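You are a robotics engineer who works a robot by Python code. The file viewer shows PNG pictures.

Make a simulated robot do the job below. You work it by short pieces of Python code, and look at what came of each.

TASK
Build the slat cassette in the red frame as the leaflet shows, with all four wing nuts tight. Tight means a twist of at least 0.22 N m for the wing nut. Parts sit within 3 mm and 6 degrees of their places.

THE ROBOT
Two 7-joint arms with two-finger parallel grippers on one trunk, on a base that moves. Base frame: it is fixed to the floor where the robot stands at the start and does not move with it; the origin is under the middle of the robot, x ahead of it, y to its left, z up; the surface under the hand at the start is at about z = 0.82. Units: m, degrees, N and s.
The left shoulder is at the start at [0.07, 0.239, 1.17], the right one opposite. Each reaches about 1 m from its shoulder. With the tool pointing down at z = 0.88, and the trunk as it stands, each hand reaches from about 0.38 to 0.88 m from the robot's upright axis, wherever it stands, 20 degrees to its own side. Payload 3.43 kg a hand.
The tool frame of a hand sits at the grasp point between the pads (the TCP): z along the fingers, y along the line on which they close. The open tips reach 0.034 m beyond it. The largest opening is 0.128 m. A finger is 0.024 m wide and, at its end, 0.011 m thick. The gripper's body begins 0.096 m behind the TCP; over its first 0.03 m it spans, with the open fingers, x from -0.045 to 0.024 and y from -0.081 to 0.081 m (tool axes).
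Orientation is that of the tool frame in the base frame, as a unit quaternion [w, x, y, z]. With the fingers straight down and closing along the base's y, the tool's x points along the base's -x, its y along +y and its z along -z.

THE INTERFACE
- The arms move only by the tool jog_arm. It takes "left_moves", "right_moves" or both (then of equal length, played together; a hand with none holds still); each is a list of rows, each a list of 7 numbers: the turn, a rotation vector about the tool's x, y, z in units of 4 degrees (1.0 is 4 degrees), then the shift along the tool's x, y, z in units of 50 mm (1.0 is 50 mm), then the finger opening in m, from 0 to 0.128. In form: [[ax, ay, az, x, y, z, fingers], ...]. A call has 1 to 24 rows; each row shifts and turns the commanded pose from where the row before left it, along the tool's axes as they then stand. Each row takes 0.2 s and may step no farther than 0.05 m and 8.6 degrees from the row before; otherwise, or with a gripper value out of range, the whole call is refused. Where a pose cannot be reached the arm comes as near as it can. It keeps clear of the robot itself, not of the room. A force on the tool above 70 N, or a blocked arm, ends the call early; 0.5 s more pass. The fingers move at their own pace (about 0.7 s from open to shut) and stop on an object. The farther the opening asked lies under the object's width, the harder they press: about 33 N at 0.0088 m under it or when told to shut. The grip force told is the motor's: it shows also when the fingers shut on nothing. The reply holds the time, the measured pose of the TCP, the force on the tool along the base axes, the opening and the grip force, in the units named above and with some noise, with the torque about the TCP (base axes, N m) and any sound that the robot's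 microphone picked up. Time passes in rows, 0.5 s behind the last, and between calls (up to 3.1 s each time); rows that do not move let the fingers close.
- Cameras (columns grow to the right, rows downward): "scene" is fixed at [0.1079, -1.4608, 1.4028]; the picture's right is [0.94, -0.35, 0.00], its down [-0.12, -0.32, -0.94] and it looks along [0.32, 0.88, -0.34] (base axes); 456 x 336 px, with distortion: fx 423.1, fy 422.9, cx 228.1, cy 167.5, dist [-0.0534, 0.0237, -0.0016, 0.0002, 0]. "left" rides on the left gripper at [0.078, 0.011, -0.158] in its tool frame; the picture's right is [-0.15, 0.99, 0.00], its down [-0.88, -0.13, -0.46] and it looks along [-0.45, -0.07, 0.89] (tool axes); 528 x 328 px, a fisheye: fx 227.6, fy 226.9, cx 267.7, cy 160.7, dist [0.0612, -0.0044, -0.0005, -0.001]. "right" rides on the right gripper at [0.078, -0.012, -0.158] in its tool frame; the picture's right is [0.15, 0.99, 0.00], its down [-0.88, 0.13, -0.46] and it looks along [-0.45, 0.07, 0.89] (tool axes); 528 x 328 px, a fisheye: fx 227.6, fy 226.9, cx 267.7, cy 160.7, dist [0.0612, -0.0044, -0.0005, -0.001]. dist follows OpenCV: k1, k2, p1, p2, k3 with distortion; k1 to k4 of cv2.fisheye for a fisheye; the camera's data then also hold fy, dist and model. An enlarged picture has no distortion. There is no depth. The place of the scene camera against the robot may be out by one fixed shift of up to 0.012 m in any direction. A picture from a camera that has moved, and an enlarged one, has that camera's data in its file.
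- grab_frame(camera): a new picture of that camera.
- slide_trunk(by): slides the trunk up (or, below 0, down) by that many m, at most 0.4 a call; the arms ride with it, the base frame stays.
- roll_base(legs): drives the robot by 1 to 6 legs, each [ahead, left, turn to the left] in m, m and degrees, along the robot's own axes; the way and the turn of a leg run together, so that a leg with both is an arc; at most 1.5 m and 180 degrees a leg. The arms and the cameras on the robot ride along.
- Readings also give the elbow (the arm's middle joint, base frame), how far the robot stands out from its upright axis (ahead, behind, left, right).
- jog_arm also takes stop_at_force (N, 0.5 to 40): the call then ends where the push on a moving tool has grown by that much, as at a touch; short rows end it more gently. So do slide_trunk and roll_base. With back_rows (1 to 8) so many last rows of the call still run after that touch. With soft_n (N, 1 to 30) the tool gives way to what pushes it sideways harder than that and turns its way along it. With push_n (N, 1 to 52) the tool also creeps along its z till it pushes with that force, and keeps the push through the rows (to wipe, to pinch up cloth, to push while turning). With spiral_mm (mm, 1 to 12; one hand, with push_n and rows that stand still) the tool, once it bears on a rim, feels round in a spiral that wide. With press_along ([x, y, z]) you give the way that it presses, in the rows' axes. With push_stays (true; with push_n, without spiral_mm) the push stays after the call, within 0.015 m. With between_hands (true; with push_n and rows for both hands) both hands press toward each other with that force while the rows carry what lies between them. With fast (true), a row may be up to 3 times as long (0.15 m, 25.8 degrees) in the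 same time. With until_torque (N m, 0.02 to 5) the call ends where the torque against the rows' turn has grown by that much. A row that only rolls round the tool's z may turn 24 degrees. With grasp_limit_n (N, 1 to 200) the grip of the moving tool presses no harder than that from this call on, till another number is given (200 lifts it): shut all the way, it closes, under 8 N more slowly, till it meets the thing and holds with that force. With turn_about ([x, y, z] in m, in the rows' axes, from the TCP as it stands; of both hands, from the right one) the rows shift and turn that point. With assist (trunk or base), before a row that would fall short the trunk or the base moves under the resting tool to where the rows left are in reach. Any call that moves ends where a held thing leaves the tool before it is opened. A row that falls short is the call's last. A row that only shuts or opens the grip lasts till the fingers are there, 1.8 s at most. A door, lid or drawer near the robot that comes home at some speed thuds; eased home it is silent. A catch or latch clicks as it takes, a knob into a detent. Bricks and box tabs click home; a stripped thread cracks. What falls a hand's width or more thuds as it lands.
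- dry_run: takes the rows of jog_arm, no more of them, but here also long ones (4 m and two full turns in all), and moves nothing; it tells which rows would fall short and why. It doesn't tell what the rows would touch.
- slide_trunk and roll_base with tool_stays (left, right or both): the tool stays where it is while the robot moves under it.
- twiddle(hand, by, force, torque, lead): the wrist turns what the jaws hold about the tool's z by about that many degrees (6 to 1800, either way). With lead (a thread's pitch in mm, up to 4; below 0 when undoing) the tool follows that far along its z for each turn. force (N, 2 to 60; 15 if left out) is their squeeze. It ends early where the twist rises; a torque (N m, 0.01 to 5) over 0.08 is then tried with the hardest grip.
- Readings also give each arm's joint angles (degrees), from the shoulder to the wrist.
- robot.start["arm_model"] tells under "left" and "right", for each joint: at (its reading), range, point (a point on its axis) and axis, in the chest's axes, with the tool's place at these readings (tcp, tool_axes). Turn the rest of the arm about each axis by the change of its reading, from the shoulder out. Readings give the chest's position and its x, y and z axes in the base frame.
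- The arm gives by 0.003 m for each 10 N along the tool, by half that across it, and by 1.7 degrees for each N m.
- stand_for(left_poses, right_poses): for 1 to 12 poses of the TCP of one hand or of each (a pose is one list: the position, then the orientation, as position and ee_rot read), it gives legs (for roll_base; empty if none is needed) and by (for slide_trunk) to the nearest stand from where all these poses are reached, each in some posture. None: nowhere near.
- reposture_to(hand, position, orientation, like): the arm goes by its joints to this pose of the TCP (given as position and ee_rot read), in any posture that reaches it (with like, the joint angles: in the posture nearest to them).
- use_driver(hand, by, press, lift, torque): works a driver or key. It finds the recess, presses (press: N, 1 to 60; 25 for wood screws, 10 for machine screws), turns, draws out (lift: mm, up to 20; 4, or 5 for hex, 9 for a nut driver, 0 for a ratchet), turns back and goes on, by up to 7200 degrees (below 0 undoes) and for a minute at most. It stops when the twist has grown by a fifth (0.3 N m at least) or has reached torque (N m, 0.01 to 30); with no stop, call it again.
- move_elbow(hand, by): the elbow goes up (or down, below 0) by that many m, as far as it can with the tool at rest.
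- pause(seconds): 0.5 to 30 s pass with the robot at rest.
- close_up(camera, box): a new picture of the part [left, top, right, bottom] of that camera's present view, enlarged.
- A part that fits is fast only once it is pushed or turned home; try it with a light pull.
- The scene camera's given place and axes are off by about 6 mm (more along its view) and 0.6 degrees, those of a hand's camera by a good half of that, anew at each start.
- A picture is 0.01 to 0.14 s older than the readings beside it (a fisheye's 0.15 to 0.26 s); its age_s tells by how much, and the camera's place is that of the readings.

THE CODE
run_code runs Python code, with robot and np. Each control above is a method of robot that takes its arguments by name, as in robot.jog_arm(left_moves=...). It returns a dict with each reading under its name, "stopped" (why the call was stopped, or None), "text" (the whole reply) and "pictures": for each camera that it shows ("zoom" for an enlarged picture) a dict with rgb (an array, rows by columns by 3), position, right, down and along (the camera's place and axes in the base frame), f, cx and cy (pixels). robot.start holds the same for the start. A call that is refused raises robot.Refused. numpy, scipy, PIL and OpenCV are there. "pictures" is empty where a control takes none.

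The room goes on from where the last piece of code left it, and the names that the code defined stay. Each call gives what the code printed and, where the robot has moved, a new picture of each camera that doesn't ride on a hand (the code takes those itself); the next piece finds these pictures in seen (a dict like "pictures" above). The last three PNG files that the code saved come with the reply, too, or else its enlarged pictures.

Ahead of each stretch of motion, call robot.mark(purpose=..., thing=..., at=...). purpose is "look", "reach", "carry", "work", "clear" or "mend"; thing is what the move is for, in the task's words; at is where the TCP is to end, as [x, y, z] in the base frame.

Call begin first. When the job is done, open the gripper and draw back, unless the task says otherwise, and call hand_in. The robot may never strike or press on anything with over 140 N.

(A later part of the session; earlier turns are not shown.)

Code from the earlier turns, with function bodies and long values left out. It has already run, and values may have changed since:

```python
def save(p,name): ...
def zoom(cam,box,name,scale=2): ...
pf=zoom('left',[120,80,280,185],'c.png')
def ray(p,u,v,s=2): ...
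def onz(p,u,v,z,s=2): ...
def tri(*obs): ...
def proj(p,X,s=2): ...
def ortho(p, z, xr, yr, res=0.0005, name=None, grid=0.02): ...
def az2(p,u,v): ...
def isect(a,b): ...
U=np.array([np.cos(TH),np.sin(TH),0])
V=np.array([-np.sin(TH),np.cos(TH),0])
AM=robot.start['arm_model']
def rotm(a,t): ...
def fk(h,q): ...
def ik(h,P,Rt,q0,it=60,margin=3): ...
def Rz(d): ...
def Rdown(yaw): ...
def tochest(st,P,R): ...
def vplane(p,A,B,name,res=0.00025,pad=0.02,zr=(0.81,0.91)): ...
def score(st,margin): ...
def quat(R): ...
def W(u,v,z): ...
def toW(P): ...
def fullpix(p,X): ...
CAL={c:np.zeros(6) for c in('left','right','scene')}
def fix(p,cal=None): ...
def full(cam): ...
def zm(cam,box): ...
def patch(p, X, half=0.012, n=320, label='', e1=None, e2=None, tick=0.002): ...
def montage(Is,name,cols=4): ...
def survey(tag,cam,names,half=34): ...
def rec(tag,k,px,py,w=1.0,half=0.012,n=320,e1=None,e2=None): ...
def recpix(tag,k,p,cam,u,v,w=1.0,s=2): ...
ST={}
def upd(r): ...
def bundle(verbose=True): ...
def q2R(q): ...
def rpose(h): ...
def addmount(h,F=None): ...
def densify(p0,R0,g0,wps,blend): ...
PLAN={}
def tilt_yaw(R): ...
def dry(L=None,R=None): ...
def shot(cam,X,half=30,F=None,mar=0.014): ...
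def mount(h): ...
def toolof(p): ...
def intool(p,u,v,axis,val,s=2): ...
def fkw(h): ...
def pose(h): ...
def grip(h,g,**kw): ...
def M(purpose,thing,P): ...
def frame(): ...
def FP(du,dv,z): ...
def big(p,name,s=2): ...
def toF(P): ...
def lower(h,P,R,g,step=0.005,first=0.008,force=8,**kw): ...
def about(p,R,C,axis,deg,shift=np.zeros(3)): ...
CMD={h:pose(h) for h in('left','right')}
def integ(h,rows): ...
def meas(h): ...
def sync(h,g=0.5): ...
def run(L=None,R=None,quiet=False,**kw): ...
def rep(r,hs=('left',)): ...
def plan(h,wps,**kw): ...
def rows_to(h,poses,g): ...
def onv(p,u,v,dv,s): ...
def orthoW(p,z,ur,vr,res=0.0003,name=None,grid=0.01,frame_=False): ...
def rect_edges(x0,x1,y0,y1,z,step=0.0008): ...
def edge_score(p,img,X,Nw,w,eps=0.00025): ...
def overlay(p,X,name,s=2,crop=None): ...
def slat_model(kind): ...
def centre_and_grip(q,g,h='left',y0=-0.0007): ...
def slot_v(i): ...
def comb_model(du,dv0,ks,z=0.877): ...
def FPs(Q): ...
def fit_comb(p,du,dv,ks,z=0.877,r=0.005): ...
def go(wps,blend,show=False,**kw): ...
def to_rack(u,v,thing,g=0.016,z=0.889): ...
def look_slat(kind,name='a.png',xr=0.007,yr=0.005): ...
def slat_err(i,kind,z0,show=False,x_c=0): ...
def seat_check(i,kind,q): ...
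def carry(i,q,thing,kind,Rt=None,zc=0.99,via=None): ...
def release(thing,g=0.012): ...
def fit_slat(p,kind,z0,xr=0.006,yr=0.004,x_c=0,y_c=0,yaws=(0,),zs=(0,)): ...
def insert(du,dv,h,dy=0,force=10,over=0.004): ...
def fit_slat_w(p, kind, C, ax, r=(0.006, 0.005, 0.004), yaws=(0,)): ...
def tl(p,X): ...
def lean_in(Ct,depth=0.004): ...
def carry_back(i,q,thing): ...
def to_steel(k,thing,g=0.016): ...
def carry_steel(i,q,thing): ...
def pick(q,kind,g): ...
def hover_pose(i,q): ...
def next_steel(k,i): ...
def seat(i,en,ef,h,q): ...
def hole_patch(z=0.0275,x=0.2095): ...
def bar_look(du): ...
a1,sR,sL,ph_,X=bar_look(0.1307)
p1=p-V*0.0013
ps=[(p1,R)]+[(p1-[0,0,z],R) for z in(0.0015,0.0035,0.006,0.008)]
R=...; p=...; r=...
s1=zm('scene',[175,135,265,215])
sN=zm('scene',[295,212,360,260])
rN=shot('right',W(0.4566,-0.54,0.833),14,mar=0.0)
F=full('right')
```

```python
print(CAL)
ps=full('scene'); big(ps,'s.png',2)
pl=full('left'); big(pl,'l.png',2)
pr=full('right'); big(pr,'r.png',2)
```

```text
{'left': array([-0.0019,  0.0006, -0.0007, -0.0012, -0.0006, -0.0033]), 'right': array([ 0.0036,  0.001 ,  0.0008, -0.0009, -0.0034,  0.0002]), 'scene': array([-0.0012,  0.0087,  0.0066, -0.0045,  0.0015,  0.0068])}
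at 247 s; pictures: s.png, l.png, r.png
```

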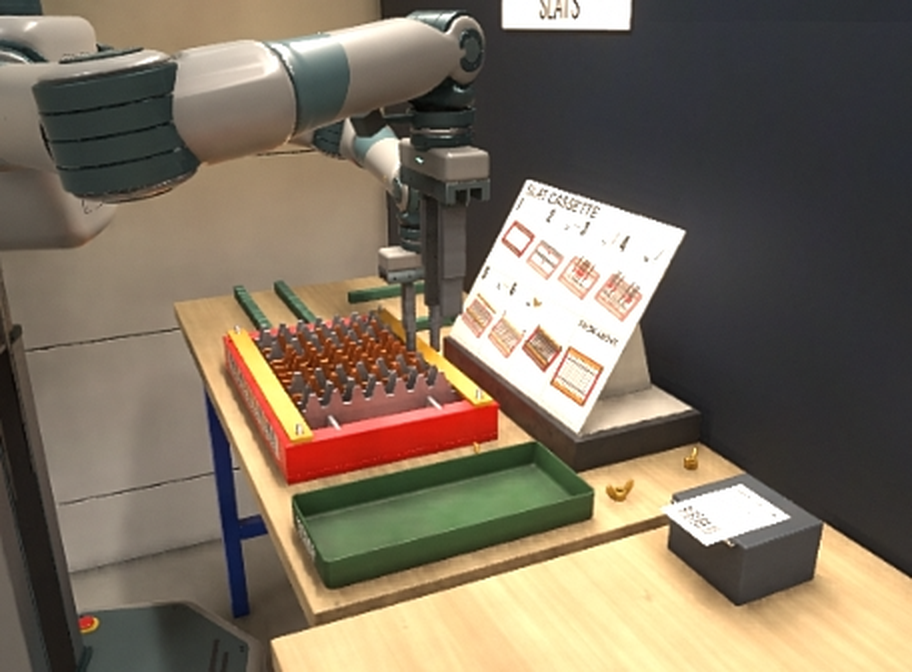

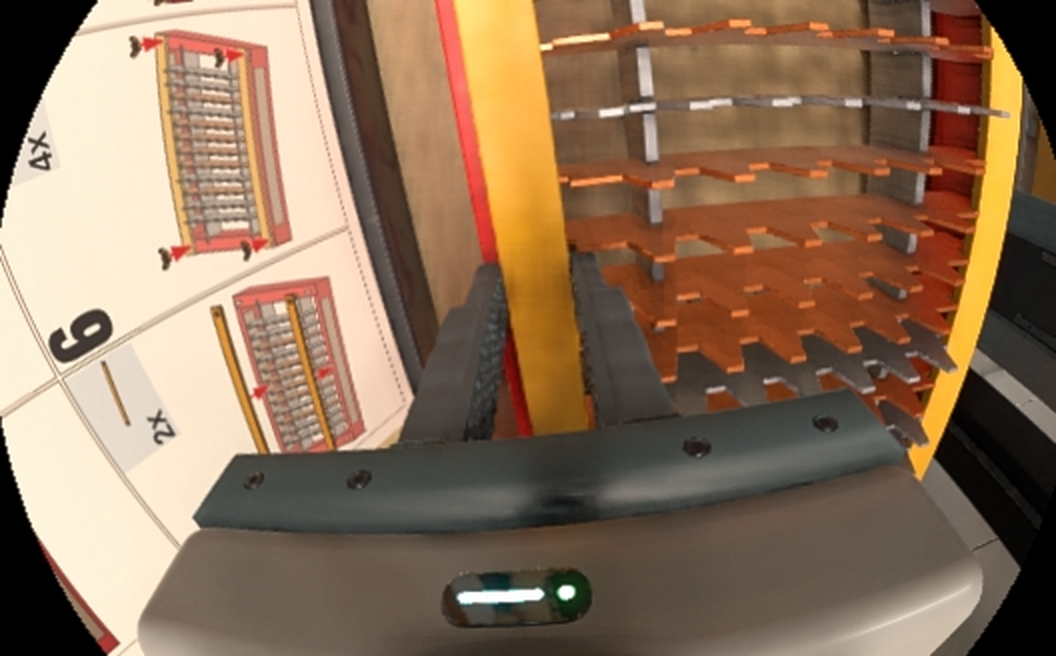

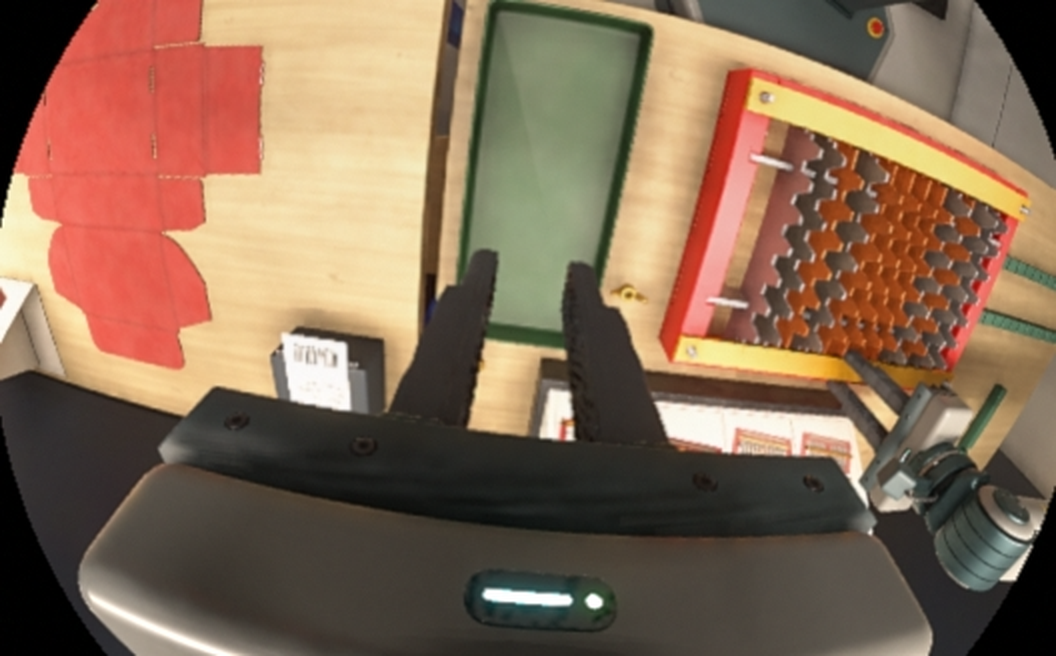

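```python
zt=0.820
for nm,p,s,hub,w1,w2 in [('N3',sN,3,(313,683),(199,644),(433,582)),('N4',sN,3,(1060,370),(1016,362),(1108,250)),('N2',rN,2,(532,540),(414,545),(676,599)),('N1',pf,2,(277,655),(242,620),(290,705))]:
    h=toW(onz(fix(p),*hub,zt+0.0115,s));a=toW(onz(fix(p),*w1,zt+0.023,s));b=toW(onz(fix(p),*w2,zt+0.023,s))
    print(nm,h.round(4),((a+b)/2).round(4),'span',np.linalg.norm(a-b).round(4),'ang',np.degrees(np.arctan2(*(b-a)[[1,0]])).round(1))
z2=shot('right',W(0.4566,-0.540,0.83),14);big(z2,'z2.png',2)
z3=zm('scene',[295,215,365,262]);big(z3,'z3.png',2)
```

```text
N3 [ 0.5783 -0.6944  0.8315] [ 0.5765 -0.6966  0.843 ] span 0.0345 ang 0.2
N4 [ 0.7131 -0.6704  0.8315] [ 0.7101 -0.6729  0.843 ] span 0.0363 ang 32.0
N2 [ 0.4572 -0.5392  0.8315] [ 0.4565 -0.5398  0.843 ] span 0.0339 ang 86.1
N1 [ 0.6849 -0.1359  0.8315] [ 0.6835 -0.1331  0.843 ] span 0.0342 ang 2.1
at 247 s; pictures: z2.png, z3.png
```

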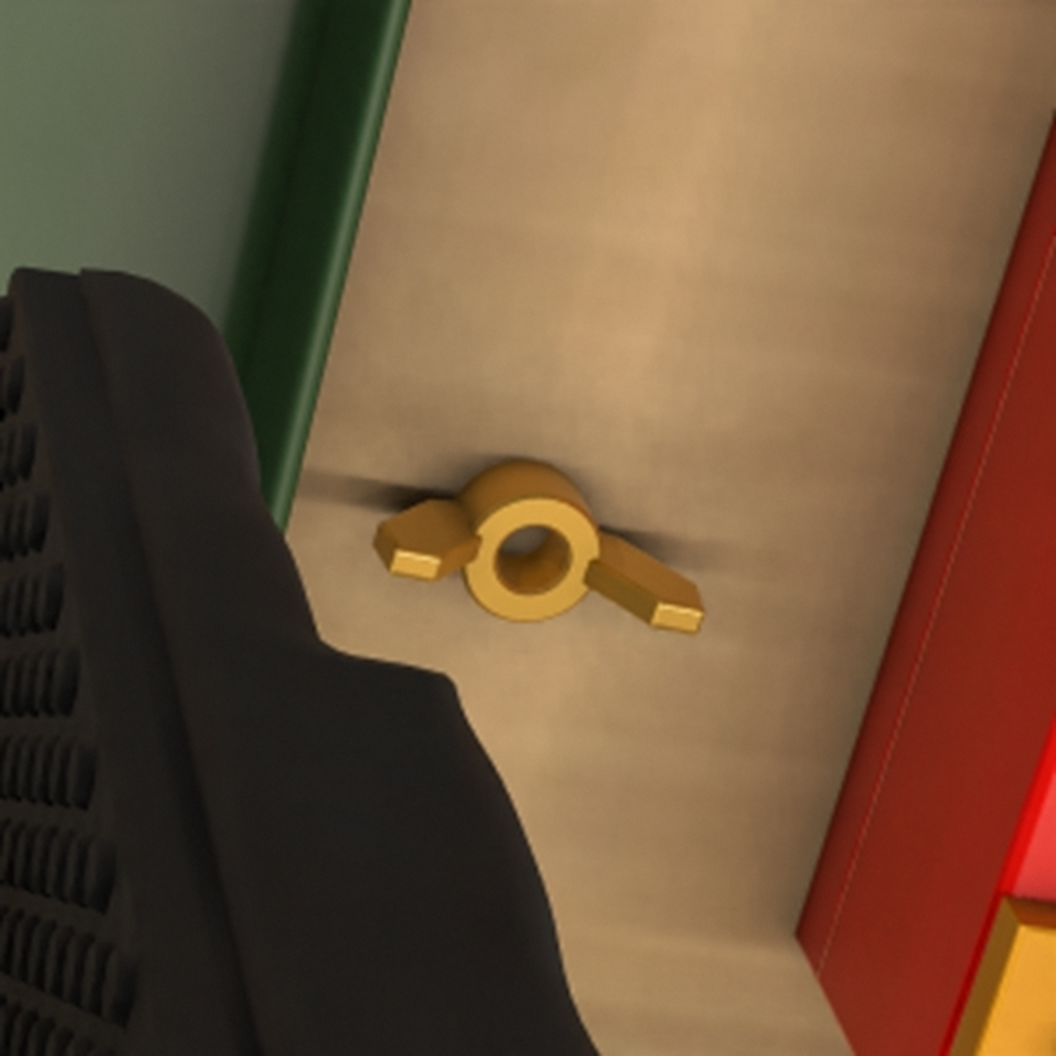

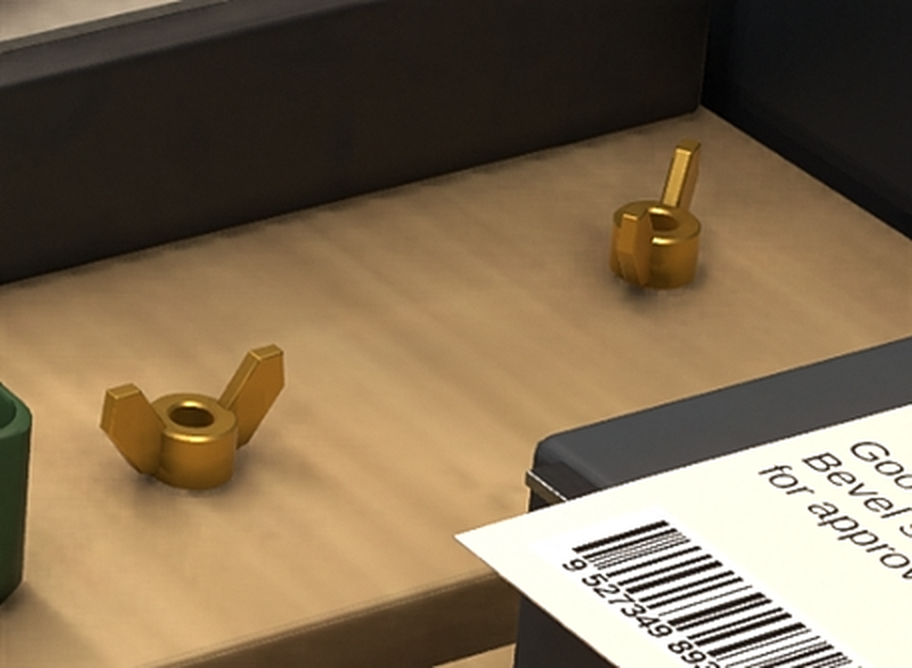

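```python
zt=0.820
a=onz(z2,463,560,zt+0.011);b=onz(z2,598,560,zt+0.011);print('hub',np.linalg.norm(a-b),toW((a+b)/2))
a=onz(z2,495,560,zt+0.011);b=onz(z2,571,560,zt+0.011);print('bore',np.linalg.norm(a-b),toW((a+b)/2))
a=onz(z2,414,565,zt+0.022);b=onz(z2,676,617,zt+0.022);print('wing',np.linalg.norm(a-b),toW((a+b)/2),toW(b-a))
# N3 from the scene: vertical plane through hub
C=onz(z3,196,412,zt+0.011);print(toW(C))
def onplane(p,u,v,C,n,s=2):
    o,d=ray(p,u,v,s);return o+d*((C-o)@n)/(d@n)
n=C-z3['position'];n[2]=0;n/=np.linalg.norm(n)
print('w',np.linalg.norm(onplane(z3,158,440,C,n)-onplane(z3,237,440,C,n)))
for nm,uv in dict(topfront=(196,433),botfront=(196,488)).items():print(nm,toW(onplane(z3,*uv,C-n*0.008,n)))
for nm,uv in dict(Ltop_out=(110,393),Ltop_in=(136,389),L_out_low=(108,430),L_root_low=(150,474),L_root_top=(164,418),Rtop_in=(258,353),Rtop_out=(283,349),R_out_low=(284,385),R_root_low=(244,445)).items():print(nm,toW(onplane(z3,*uv,C-V*0.002,V)-C))
# reach
def reach(h,st,P,R,n=12):
    rg=np.array(AM[h]['range']);best=None
    q0=ST[h+'_joint angles']
    for k in range(n):
        q=np.array(q0)+(0 if k==0 else np.random.randn(7)*35)
        q,ok=ik(h,*tochest(st,P,R),q)
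        if ok:
            m=np.minimum(q-rg[:,0],rg[:,1]-q)[:6].min()
            if k==0:return q.round(0),round(m,1)
            if best is None or m>best[1]:best=(q.round(0),round(m,1),'other')
    return best
def lean(yaw,lu,lv):
    # wrist leans toward +u by lu, toward +v by lv (deg)
    return rotm(U,-np.radians(lv))@rotm(V,np.radians(lu))@Rdown(yaw)
print(tilt_yaw(lean(0,0,7)))
for dz in(0.14,0.22,0.25,0.28):
    st=(-0.0828,-0.1261,-12.1,dz);print('dz',dz)
    print(' N1',reach('left',st,W(0.684,-0.134,0.857),lean(2,0,7)))
    print(' sNL',reach('left',st,W(0.2268,-0.0526,0.92),Rdown(90)))
    print(' N2',reach('right',st,W(0.457,-0.5395,0.857),Rdown(-94)))
    print(' sNR',reach('right',st,W(0.2258,-0.4716,0.92),Rdown(-90)))
```

```text
hub 0.017073985881331747 [ 0.4576 -0.5393  0.831 ]
bore 0.009611977744799105 [ 0.4575 -0.5389  0.831 ]
wing 0.03388166463435949 [ 0.4569 -0.5396  0.842 ] [ 0.0021  0.0338 -0.    ]
[ 0.5802 -0.6933  0.831 ]
w 0.015419770178620219
topfront [ 0.5756 -0.6998  0.831 ]
botfront [ 0.5762 -0.7003  0.8186]
Ltop_out [-0.0224 -0.002   0.011 ]
Ltop_in [-0.0163 -0.002   0.0104]
L_out_low [-0.0223 -0.002   0.0027]
L_root_low [-0.0115 -0.002  -0.01  ]
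L_root_top [-0.0091 -0.002   0.002 ]
Rtop_in [ 0.0125 -0.002   0.0113]
Rtop_out [ 0.0185 -0.002   0.0107]
R_out_low [ 0.0194 -0.002   0.0023]
R_root_low [ 0.0107 -0.002  -0.0092]
[ 0. -0. -7.]
dz 0.14
 N1 (array([  74.,   24.,  -96.,   57.,  -91.,   67., -129.]), np.float64(47.2))
 sNL None
 N2 (array([  70.,   37.,  -91.,   85., -105.,   75.,  -53.]), np.float64(39.5))
 sNR (array([  69.,   55.,  -95.,  134., -114.,   83.,  -25.]), np.float64(9.6))
dz 0.22
 N1 (array([  68.,   19.,  -96.,   45.,  -90.,   61., -136.]), np.float64(41.8))
 sNL (array([  60.,   37., -111.,  141., -135.,   86.,   36.]), np.float64(3.2))
 N2 (array([  63.,   34.,  -91.,   76., -108.,   69.,  -56.]), np.float64(45.7))
 sNR (array([  60.,   53.,  -96.,  127., -123.,   78.,  -27.]), np.float64(16.7))
dz 0.25
 N1 (array([  65.,   16.,  -96.,   37.,  -89.,   60., -141.]), np.float64(35.5))
 sNL (array([  58.,   37., -113.,  137., -138.,   83.,   34.]), np.float64(7.0))
 N2 (array([  61.,   32.,  -91.,   72., -109.,   67.,  -58.]), np.float64(48.2))
 sNR (array([  57.,   52.,  -97.,  124., -126.,   76.,  -28.]), np.float64(20.0))
dz 0.28
 N1 (array([  62.,   11.,  -94.,   27.,  -87.,   58., -147.]), np.float64(24.7))
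 sNL (array([  55.,   37., -114.,  133., -141.,   81.,   33.]), np.float64(11.0))
 N2 (array([  59.,   30.,  -91.,   67., -110.,   64.,  -60.]), np.float64(50.6))
 sNR (array([  54.,   51.,  -97.,  120., -129.,   73.,  -29.]), np.float64(23.5))
at 247 s; pictures: none, as the robot has not moved
```

```python
release('second bar',0.035)
print(ST['left_finger_gap'],ST['left_force'])
M('clear','second bar',CMD['left'][0]+[0,0,0.11])
r=upd(robot.slide_trunk(by=0.11))
print(r['text'])
for h in('left','right'):
    p,R=CMD[h];CMD[h]=(p+[0,0,0.11],R)
rep(r,('left','right'))
pl=full('left');big(pl,'l.png',2)
```

```text
0.0346 [2.0, 0.5, 1.9]
time: 249.8
left_position: [0.5043, -0.2267, 1.0235]
left_ee_rot: [-0.002, 0.731, -0.682, 0.0]
left_force: [0.7, -0.7, 0.1]
left_wrist_torque: [0.01, 0.03, 0.0]
left_finger_gap: 0.0348
left_grip_force: 0.0
left_joint angles: [76.5, 17.8, -95.2, 92.1, -103.8, 81.3, 1.9]
left_elbow: [0.4531, 0.1056, 1.319]
right_position: [0.3953, -0.6355, 1.2395]
right_ee_rot: [0.001, -0.037, 0.999, 0.0]
right_force: [-0.3, 0.4, 0.7]
right_wrist_torque: [0.0, 0.01, -0.02]
right_finger_gap: 0.0302
right_grip_force: 0.0
right_joint angles: [92.7, 61.8, -84.6, 105.0, -86.9, 97.0, -152.9]
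right_elbow: [0.0889, -0.779, 1.4349]
trunk travel left (down, up): [-0.901, 0.039]
robot x, y, heading: [-0.0828, -0.1261, -12.1]
stands out: [0.662, 0.299, 0.406, 0.68]
chest position: [-0.0759, -0.1304, 1.4194]
chest axes: [[0.9782, -0.2077, -0.0039], [0.2077, 0.9782, 0.0014], [0.0036, -0.0022, 1.0]]
left cmdW [ 0.4876 -0.2629  1.0232] cmdF [ 0.1306 -0.0002] [89.65  0.   -0.  ] | cam-cmd [-0.9  1.2  0.7] rd-cmd [-1.1  0.3  0.3] ang [0.07 0.18 0.21] 
   force [ 0.6 -0.7  0.1] T [0.01 0.03 0.  ] gap 0.0348 0.0 q [76.5, 17.8, -95.2, 92.1, -103.8, 81.3, 1.9]
right cmdW [ 0.3497 -0.6599  1.2391] cmdF [-0.0064 -0.3976] [ 0.1  -0.01  0.05] | cam-cmd [-0.4 -2.1  1.2] rd-cmd [-1.4 -2.5  0.4] ang [0.07 0.16 0.  ] 
   force [-0.3  0.4  0.7] T [ 0.    0.01 -0.02] gap 0.0302 0.0 q [92.7, 61.8, -84.6, 105.0, -86.9, 97.0, -152.9]
   t 249.8 stopped:  []
at 250 s; pictures: scene, l.png
```

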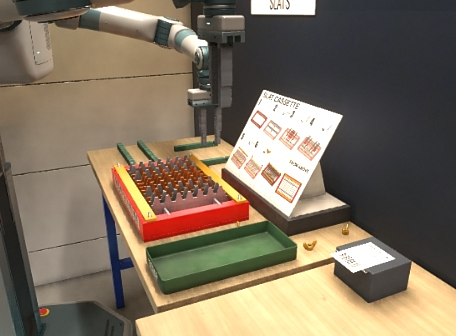

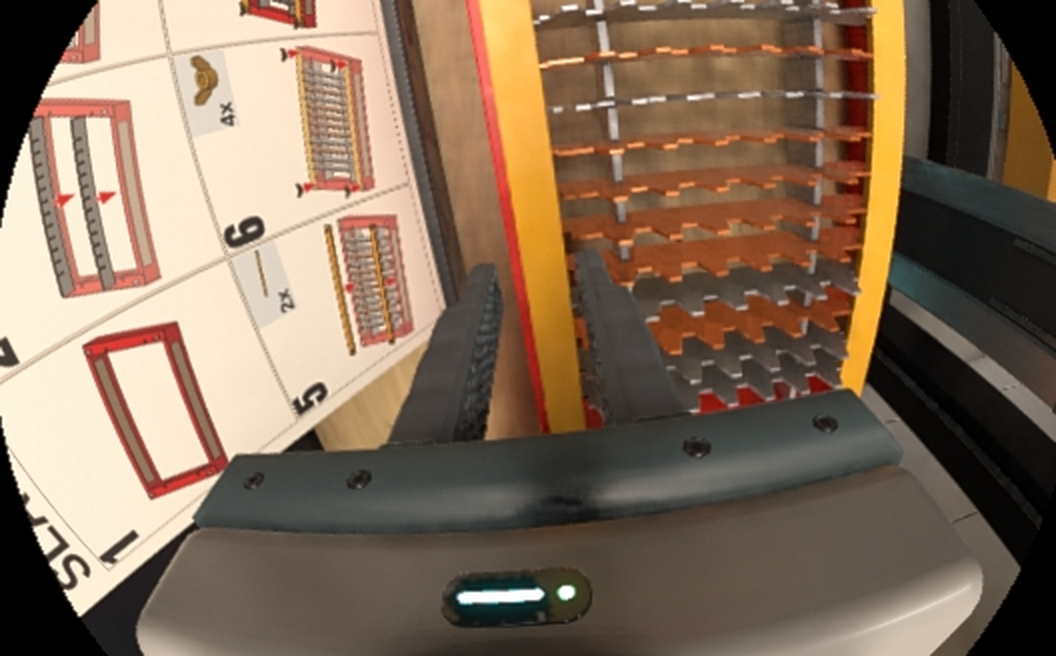

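```python
sync('right',0.7);sync('left',0.4)
def plan2(wl,wr,bl=0.04,br=0.04,**kw):
    n=max(len(plan('left',wl,blend=bl,**kw)),len(plan('right',wr,blend=br,**kw)))
    return plan('left',wl,blend=bl,n=n,**kw),plan('right',wr,blend=br,n=n,**kw)
RN1=lean(2,0,7);RN2=Rdown(-93.5)
wl=[(W(0.55,-0.10,0.99),lean(25,0,3),0.03),(W(0.665,-0.092,0.94),RN1,0.028),(W(0.684,-0.116,0.897),RN1,0.028)]
wr=[(W(0.457,-0.5395,0.96),RN2,0.03),(W(0.457,-0.5395,0.892),RN2,0.03)]
L,R_=plan2(wl,wr,0.06,0.06)
print(np.array([np.r_[toW(p),tilt_yaw(R)] for p,R in PLAN['left']]).round(3))
d=dry(L,R_)
if 'every row' in d['text']:
    M('reach','wing nuts',W(0.684,-0.116,0.897))
    r=run(L,R_)
    pl=full('left');big(pl,'l.png',2)
    zl=shot('left',W(0.684,-0.135,0.832),40,mar=0.03);big(zl,'zl.png',2)
    zr=shot('right',W(0.457,-0.5395,0.832),40,mar=0.03);big(zr,'zr.png',2)
```

```text
[[ 0.49  -0.256  1.022 87.074  0.137 -0.036]
 [ 0.496 -0.239  1.019 80.42   0.278 -0.339]
 [ 0.503 -0.221  1.015 73.284  0.39  -0.679]
 [ 0.51  -0.203  1.011 66.146  0.459 -1.031]
 [ 0.517 -0.185  1.008 59.007  0.483 -1.388]
 [ 0.524 -0.168  1.004 51.867  0.463 -1.745]
 [ 0.531 -0.15   1.    44.726  0.401 -2.101]
 [ 0.54  -0.133  0.996 37.587  0.336 -2.511]
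 [ 0.552 -0.118  0.99  30.453  0.28  -3.02 ]
 [ 0.57  -0.106  0.982 23.331  0.237 -3.676]
 [ 0.595 -0.097  0.971 16.239  0.213 -4.574]
 [ 0.629 -0.095  0.954  9.238  0.183 -5.768]
 [ 0.662 -0.1    0.93   3.867  0.063 -6.685]
 [ 0.68  -0.111  0.906  2.07   0.003 -6.986]
 [ 0.684 -0.116  0.897  1.985 -0.    -7.   ]]
15 rows; every row is in reach
left cmdW [ 0.684 -0.116  0.897] cmdF [0.3266 0.1472] [ 1.99 -0.   -7.  ] | cam-cmd [0.3 3.1 0.9] rd-cmd [-0.7  3.4  0.4] ang [ 0.47  0.3  -0.06] 
   force [ 0.2 -0.   0.7] T [ 0.02 -0.02  0.02] gap 0.0285 0.0 q [68.9, 23.8, -96.3, 52.8, -92.1, 61.1, -132.0]
right cmdW [ 0.457  -0.5395  0.892 ] cmdF [ 0.1006 -0.2769] [-93.5   0.   -0. ] | cam-cmd [-0.3  0.7 -0.9] rd-cmd [-0.9 -1.   0.2] ang [-0.09  0.06 -0.14] 
   force [-0.8  1.  -0.2] T [ 0.    0.03 -0.04] gap 0.0302 0.1 q [63.0, 35.0, -90.4, 78.6, -109.6, 70.3, -55.4]
   t 254.1 stopped:  []
at 254 s; pictures: scene, l.png, zl.png, zr.png
```

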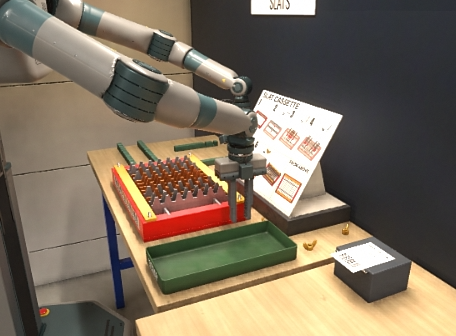

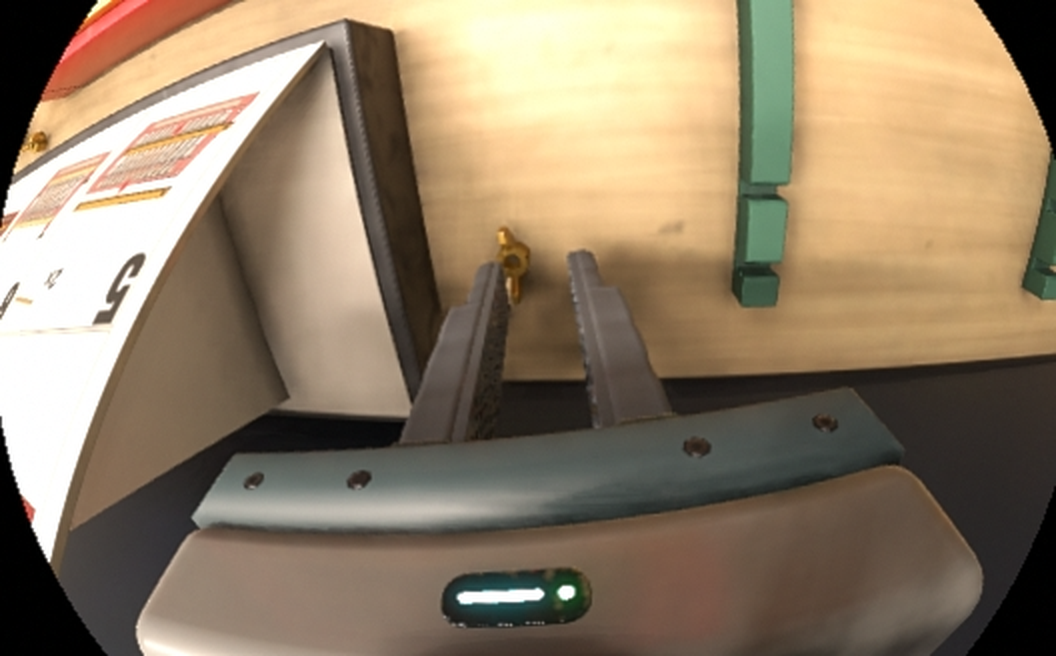

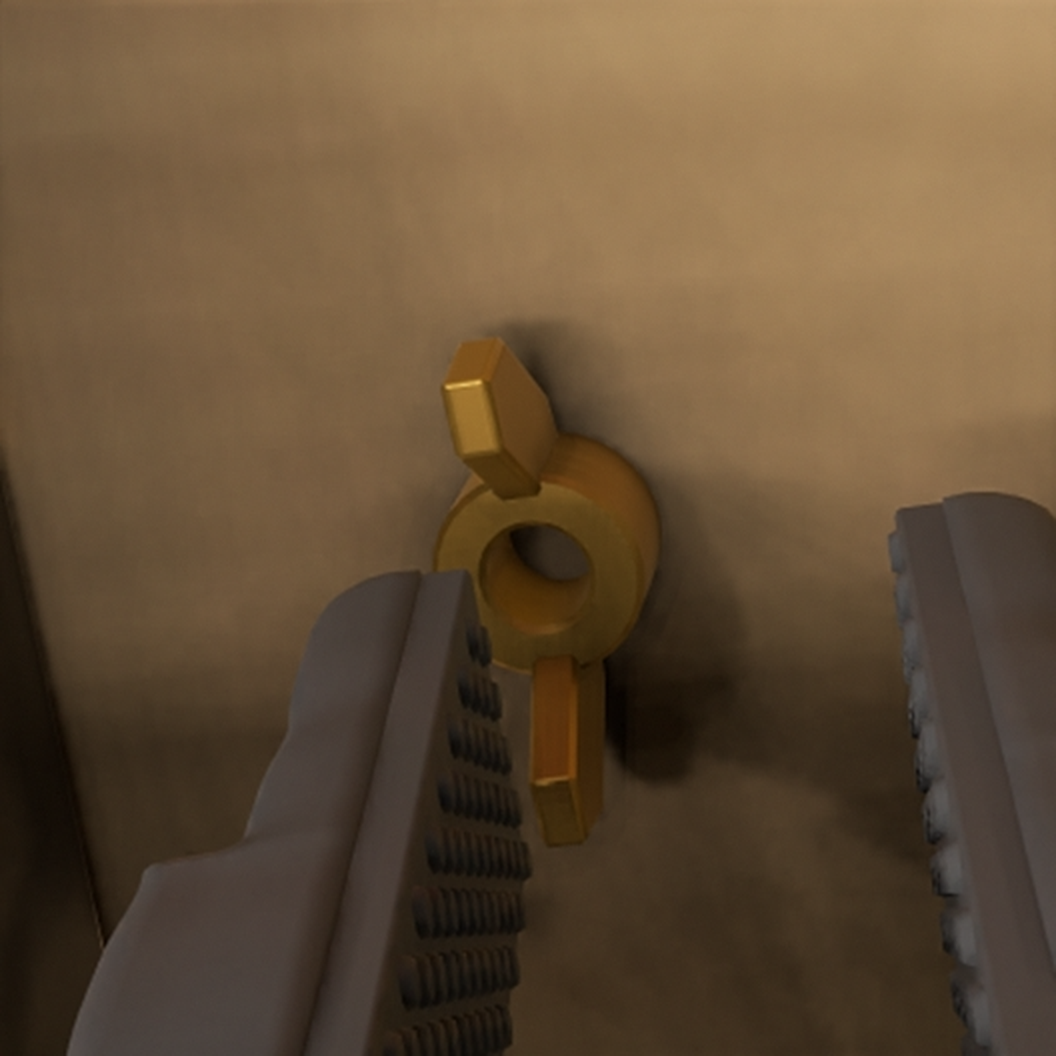

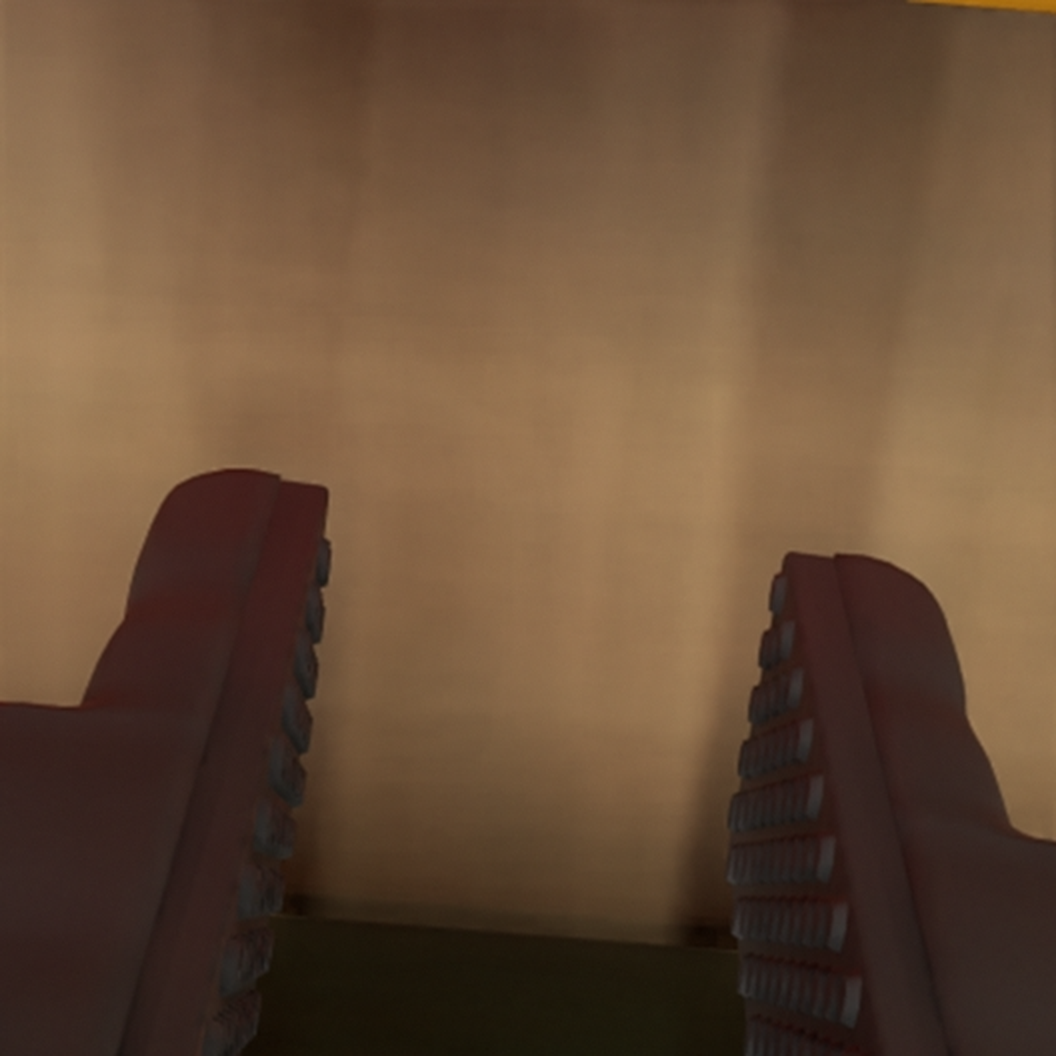

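```python
pr=full('right');big(pr,'r.png',2)
zs=zm('scene',[190,170,290,245]);big(zs,'zs.png',2)
zq=zm('left',[0,40,60,100]);big(zq,'zq.png',2)
print(toW(toolof(pr)[0]),toW(pr['position']))
```

```text
[ 0.4567 -0.5388  0.8911] [ 0.4536 -0.4618  1.0497]
at 254 s; pictures: r.png, zs.png, zq.png
```

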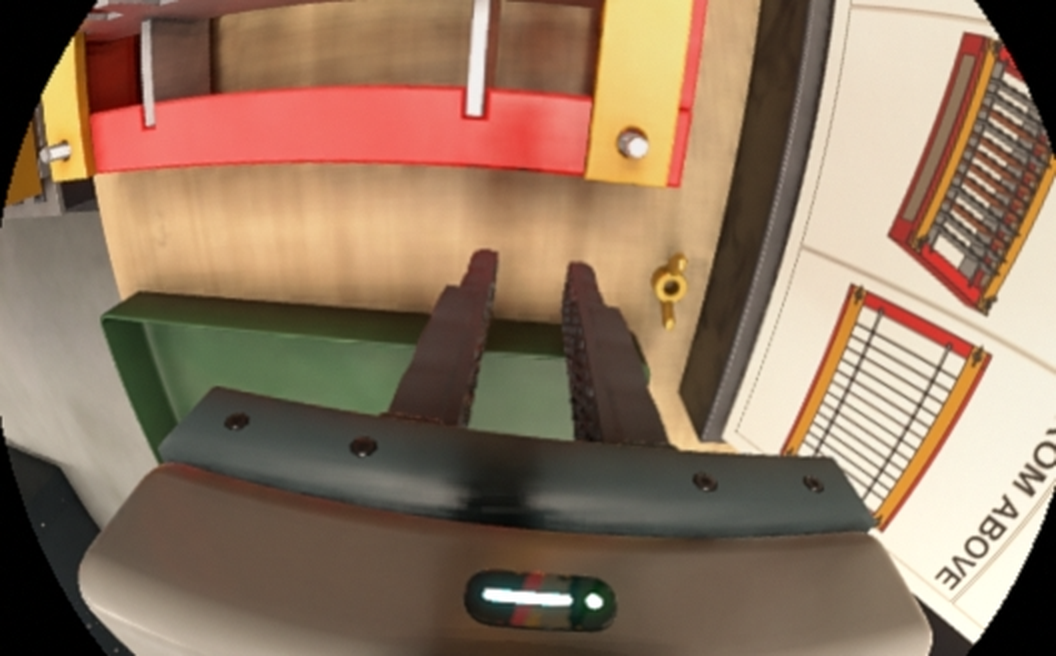

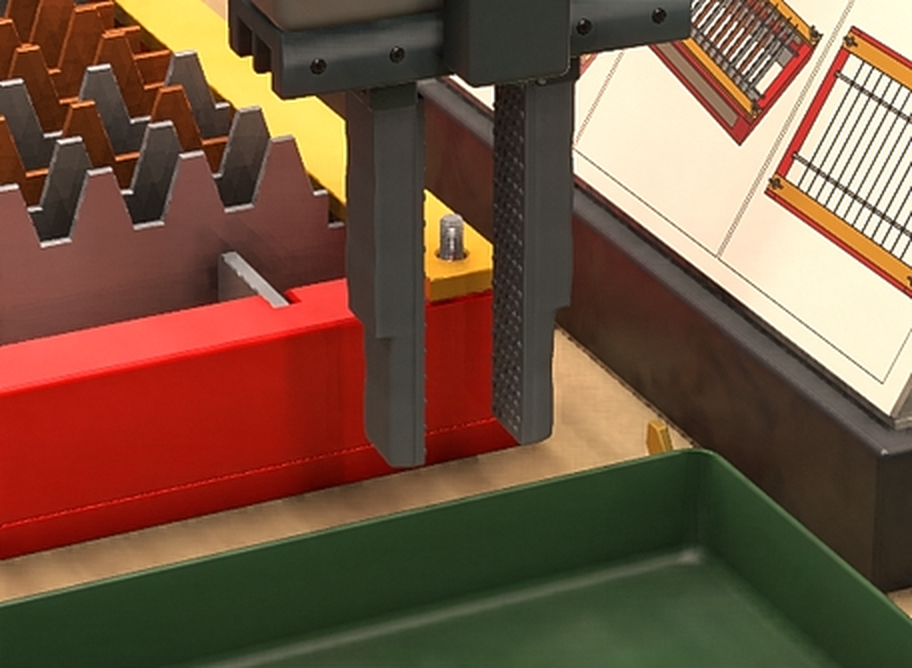

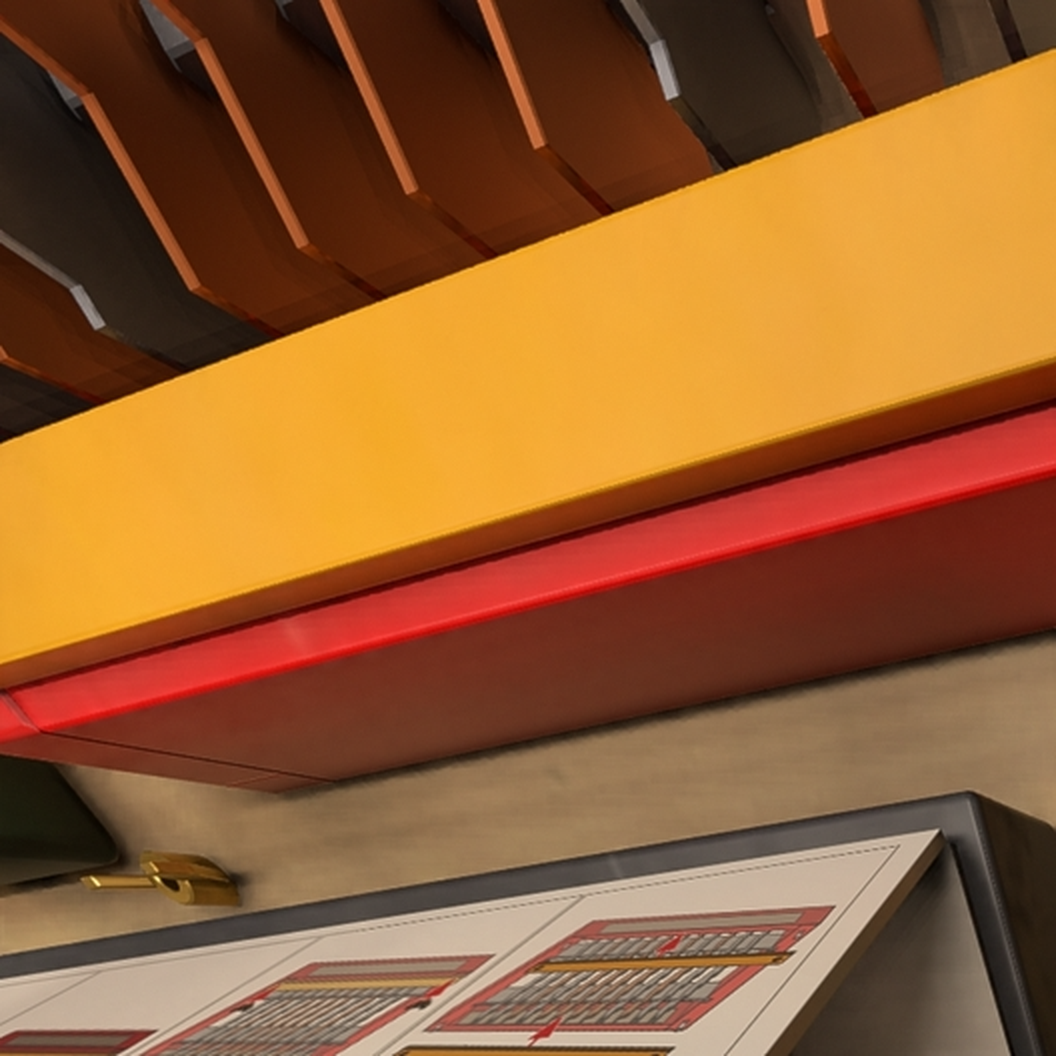

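```python
X=onz(pr,668,287,0.832) if False else None
zr=zm('right',[300,110,372,182]);big(zr,'zr.png',2)
zr2=zm('right',[300,40,420,230]);big(zr2,'zr2.png',2)
zs2=zm('scene',[200,150,400,290]);big(zs2,'zs2.png',2)
```

```text
at 254 s; pictures: zr.png, zr2.png, zs2.png
```

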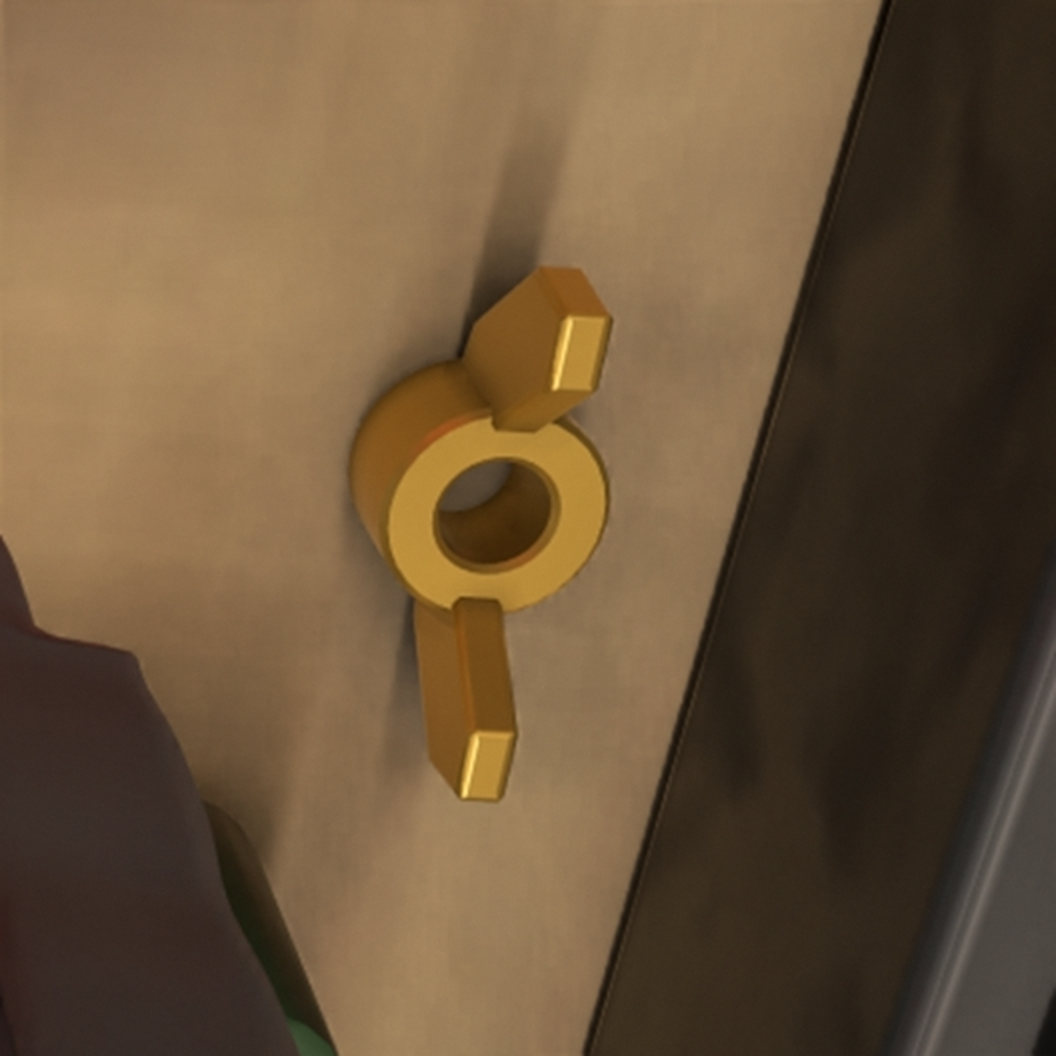

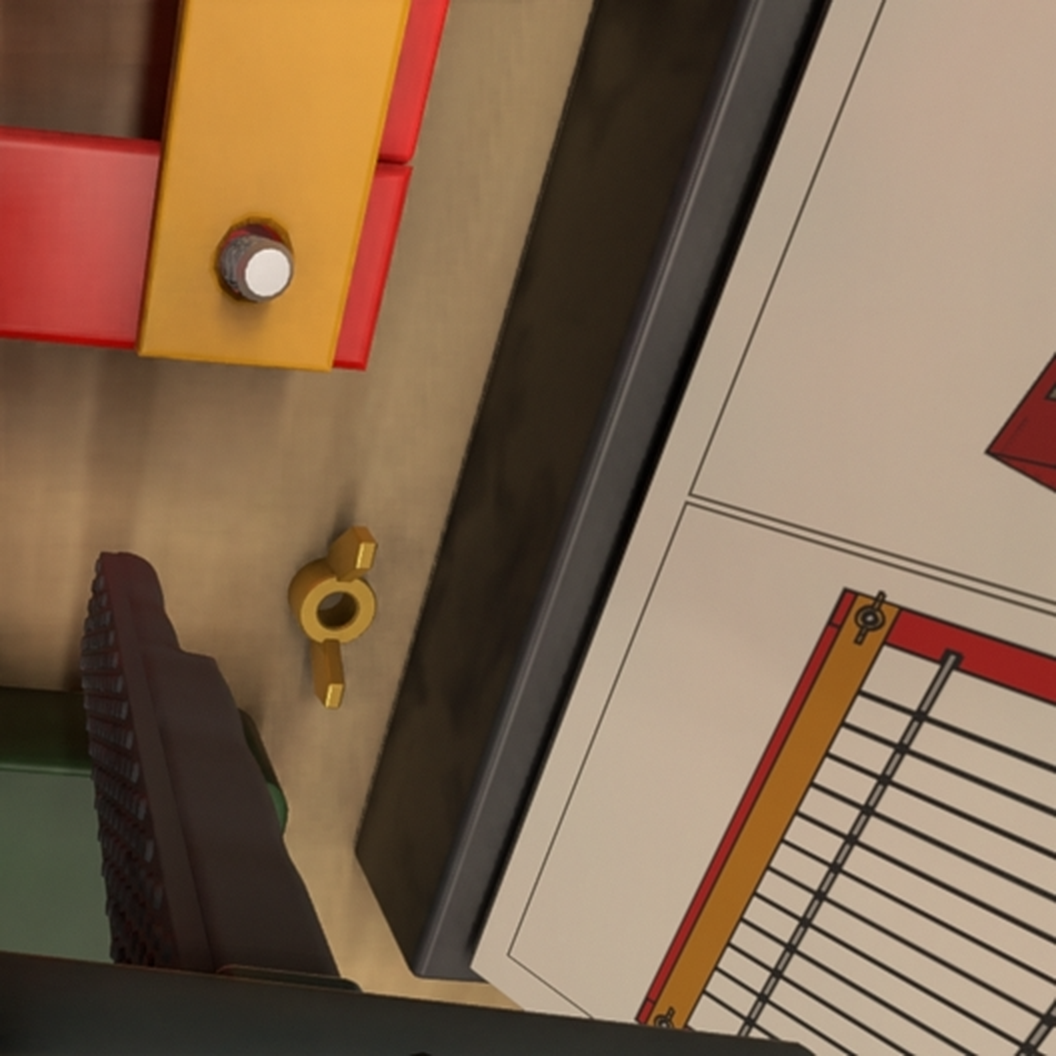

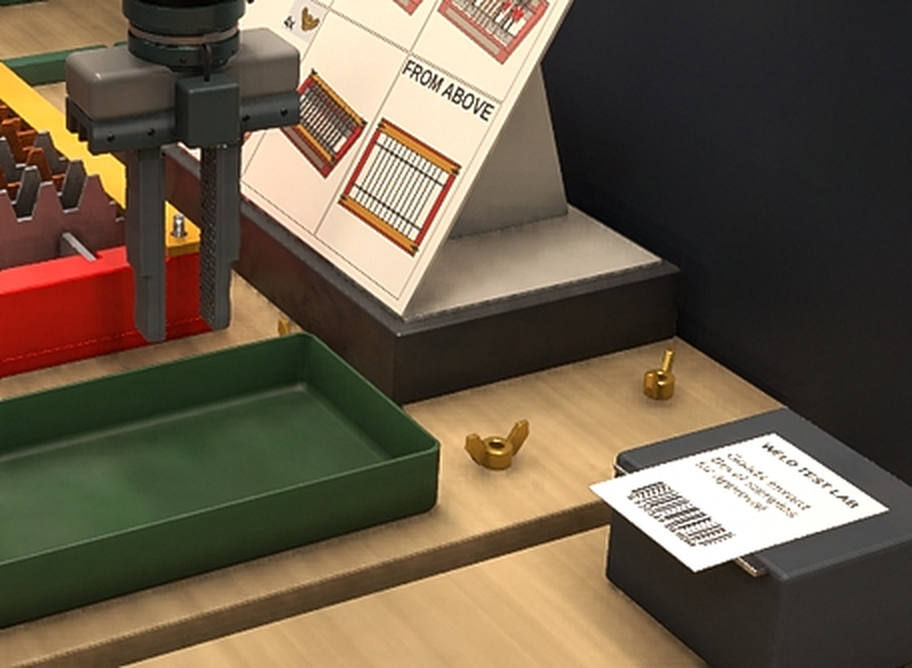

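```python
for zt in(0.819,0.821):
    print('zt',zt)
    c=onz(zr,497,514,zt+0.012);print('N2 hub',toW(c),'dia',np.linalg.norm(onz(zr,388,520,zt+0.012)-onz(zr,608,508,zt+0.012)))
    a=onz(zr,583,353,zt+0.0235);b=onz(zr,489,765,zt+0.0235);print(' wings',toW((a+b)/2),toW(a-b),np.degrees(np.arctan2(*toW(a-b)[[1,0]])))
    print(' base foot',toW(onz(zr,882,0,zt)),toW(onz(zr,750,470,zt)),toW(onz(zr,585,1055,zt)))
    print(' base top',toW(onz(zr2,745,0,0.868)),toW(onz(zr2,414,972,0.868)),'corner',toW(onz(zr2,357,852,zt)))
    print(' tray',toW(onz(zr2,287,815,0.86)),toW(onz(zr2,245,712,zt)),toW(onz(zr2,40,762,0.86)))
    c=onz(zl,538,577,zt+0.012);print('N1 hub',toW(c),'dia',np.linalg.norm(onz(zl,434,580,zt+0.012)-onz(zl,642,574,zt+0.012)))
    a=onz(zl,472,419,zt+0.0235);b=onz(zl,559,812,zt+0.0235);print(' wings',toW((a+b)/2),toW(a-b),np.degrees(np.arctan2(*toW(b-a)[[1,0]])))
print('stud sFR by right',toW(onz(zr2,268,273,0.900)))
# triangulate the wing top of N2 with the scene camera
print(tri((zr,489,765),(zs,657,424)),toW(tri((zr,489,765),(zs,657,424))[0]),toW(tri((zr,583,353),(zs,657,424))[0]),tri((zr,583,353),(zs,657,424))[1])
print('stud',toW(tri((zr2,268,273),(zs,451,217))[0]),tri((zr2,268,273),(zs,451,217))[1])
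print('N1 tri',toW(tri((zl,538,577),(pf,277,655))[0]),tri((zl,538,577),(pf,277,655))[1])
zw=zm('left',[20,0,240,220]);big(zw,'zw.png',2)
print('fingertips R',intool(zr2,102,554,2,0.034))
```

```text
zt 0.819
N2 hub [ 0.5334 -0.5482  0.831 ] dia 0.01719520846761183
 wings [ 0.533  -0.5476  0.8425] [-0.0007  0.0339  0.    ] 91.21129247025694
 base foot [ 0.5576 -0.5085  0.819 ] [ 0.5577 -0.5473  0.819 ] [ 0.5577 -0.6049  0.819 ]
 base top [ 0.558  -0.4322  0.868 ] [ 0.5579 -0.6218  0.868 ] corner [ 0.5591 -0.6236  0.819 ]
 tray [ 0.5225 -0.5863  0.86  ] [ 0.5203 -0.5827  0.819 ] [ 0.4665 -0.5772  0.86  ]
N1 hub [ 0.6869 -0.1361  0.831 ] dia 0.017704682284840692
 wings [ 0.6864 -0.1358  0.8425] [-0.0337 -0.0027  0.    ] 4.5723807038249795
zt 0.821
N2 hub [ 0.5327 -0.5474  0.833 ] dia 0.01703798946828165
 wings [ 0.5322 -0.5468  0.8445] [-0.0007  0.0336  0.    ] 91.211292470257
 base foot [ 0.5567 -0.5081  0.821 ] [ 0.5568 -0.5466  0.821 ] [ 0.5568 -0.6037  0.821 ]
 base top [ 0.558  -0.4322  0.868 ] [ 0.5579 -0.6218  0.868 ] corner [ 0.5582 -0.6222  0.821 ]
 tray [ 0.5225 -0.5863  0.86  ] [ 0.5198 -0.5817  0.821 ] [ 0.4665 -0.5772  0.86  ]
N1 hub [ 0.6861 -0.1357  0.833 ] dia 0.01754631864283129
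 wings [ 0.6856 -0.1353  0.8445] [-0.0334 -0.0027  0.    ] 4.572380703824981
stud sFR by right [ 0.4877 -0.4728  0.9   ]
(array([ 0.5613, -0.5152,  0.859 ]), [0.0043, 0.0043]) [ 0.5225 -0.5544  0.859 ] [ 0.5321 -0.5303  0.8435] [0.0002, 0.0002]
stud [ 0.4873 -0.4727  0.9006] [0.0002, 0.0002]
N1 tri [ 0.6871 -0.137   0.8255] [0.0017, 0.0017]
fingertips R [0.0101 0.0172 0.034 ]
at 254 s; pictures: zw.png
```

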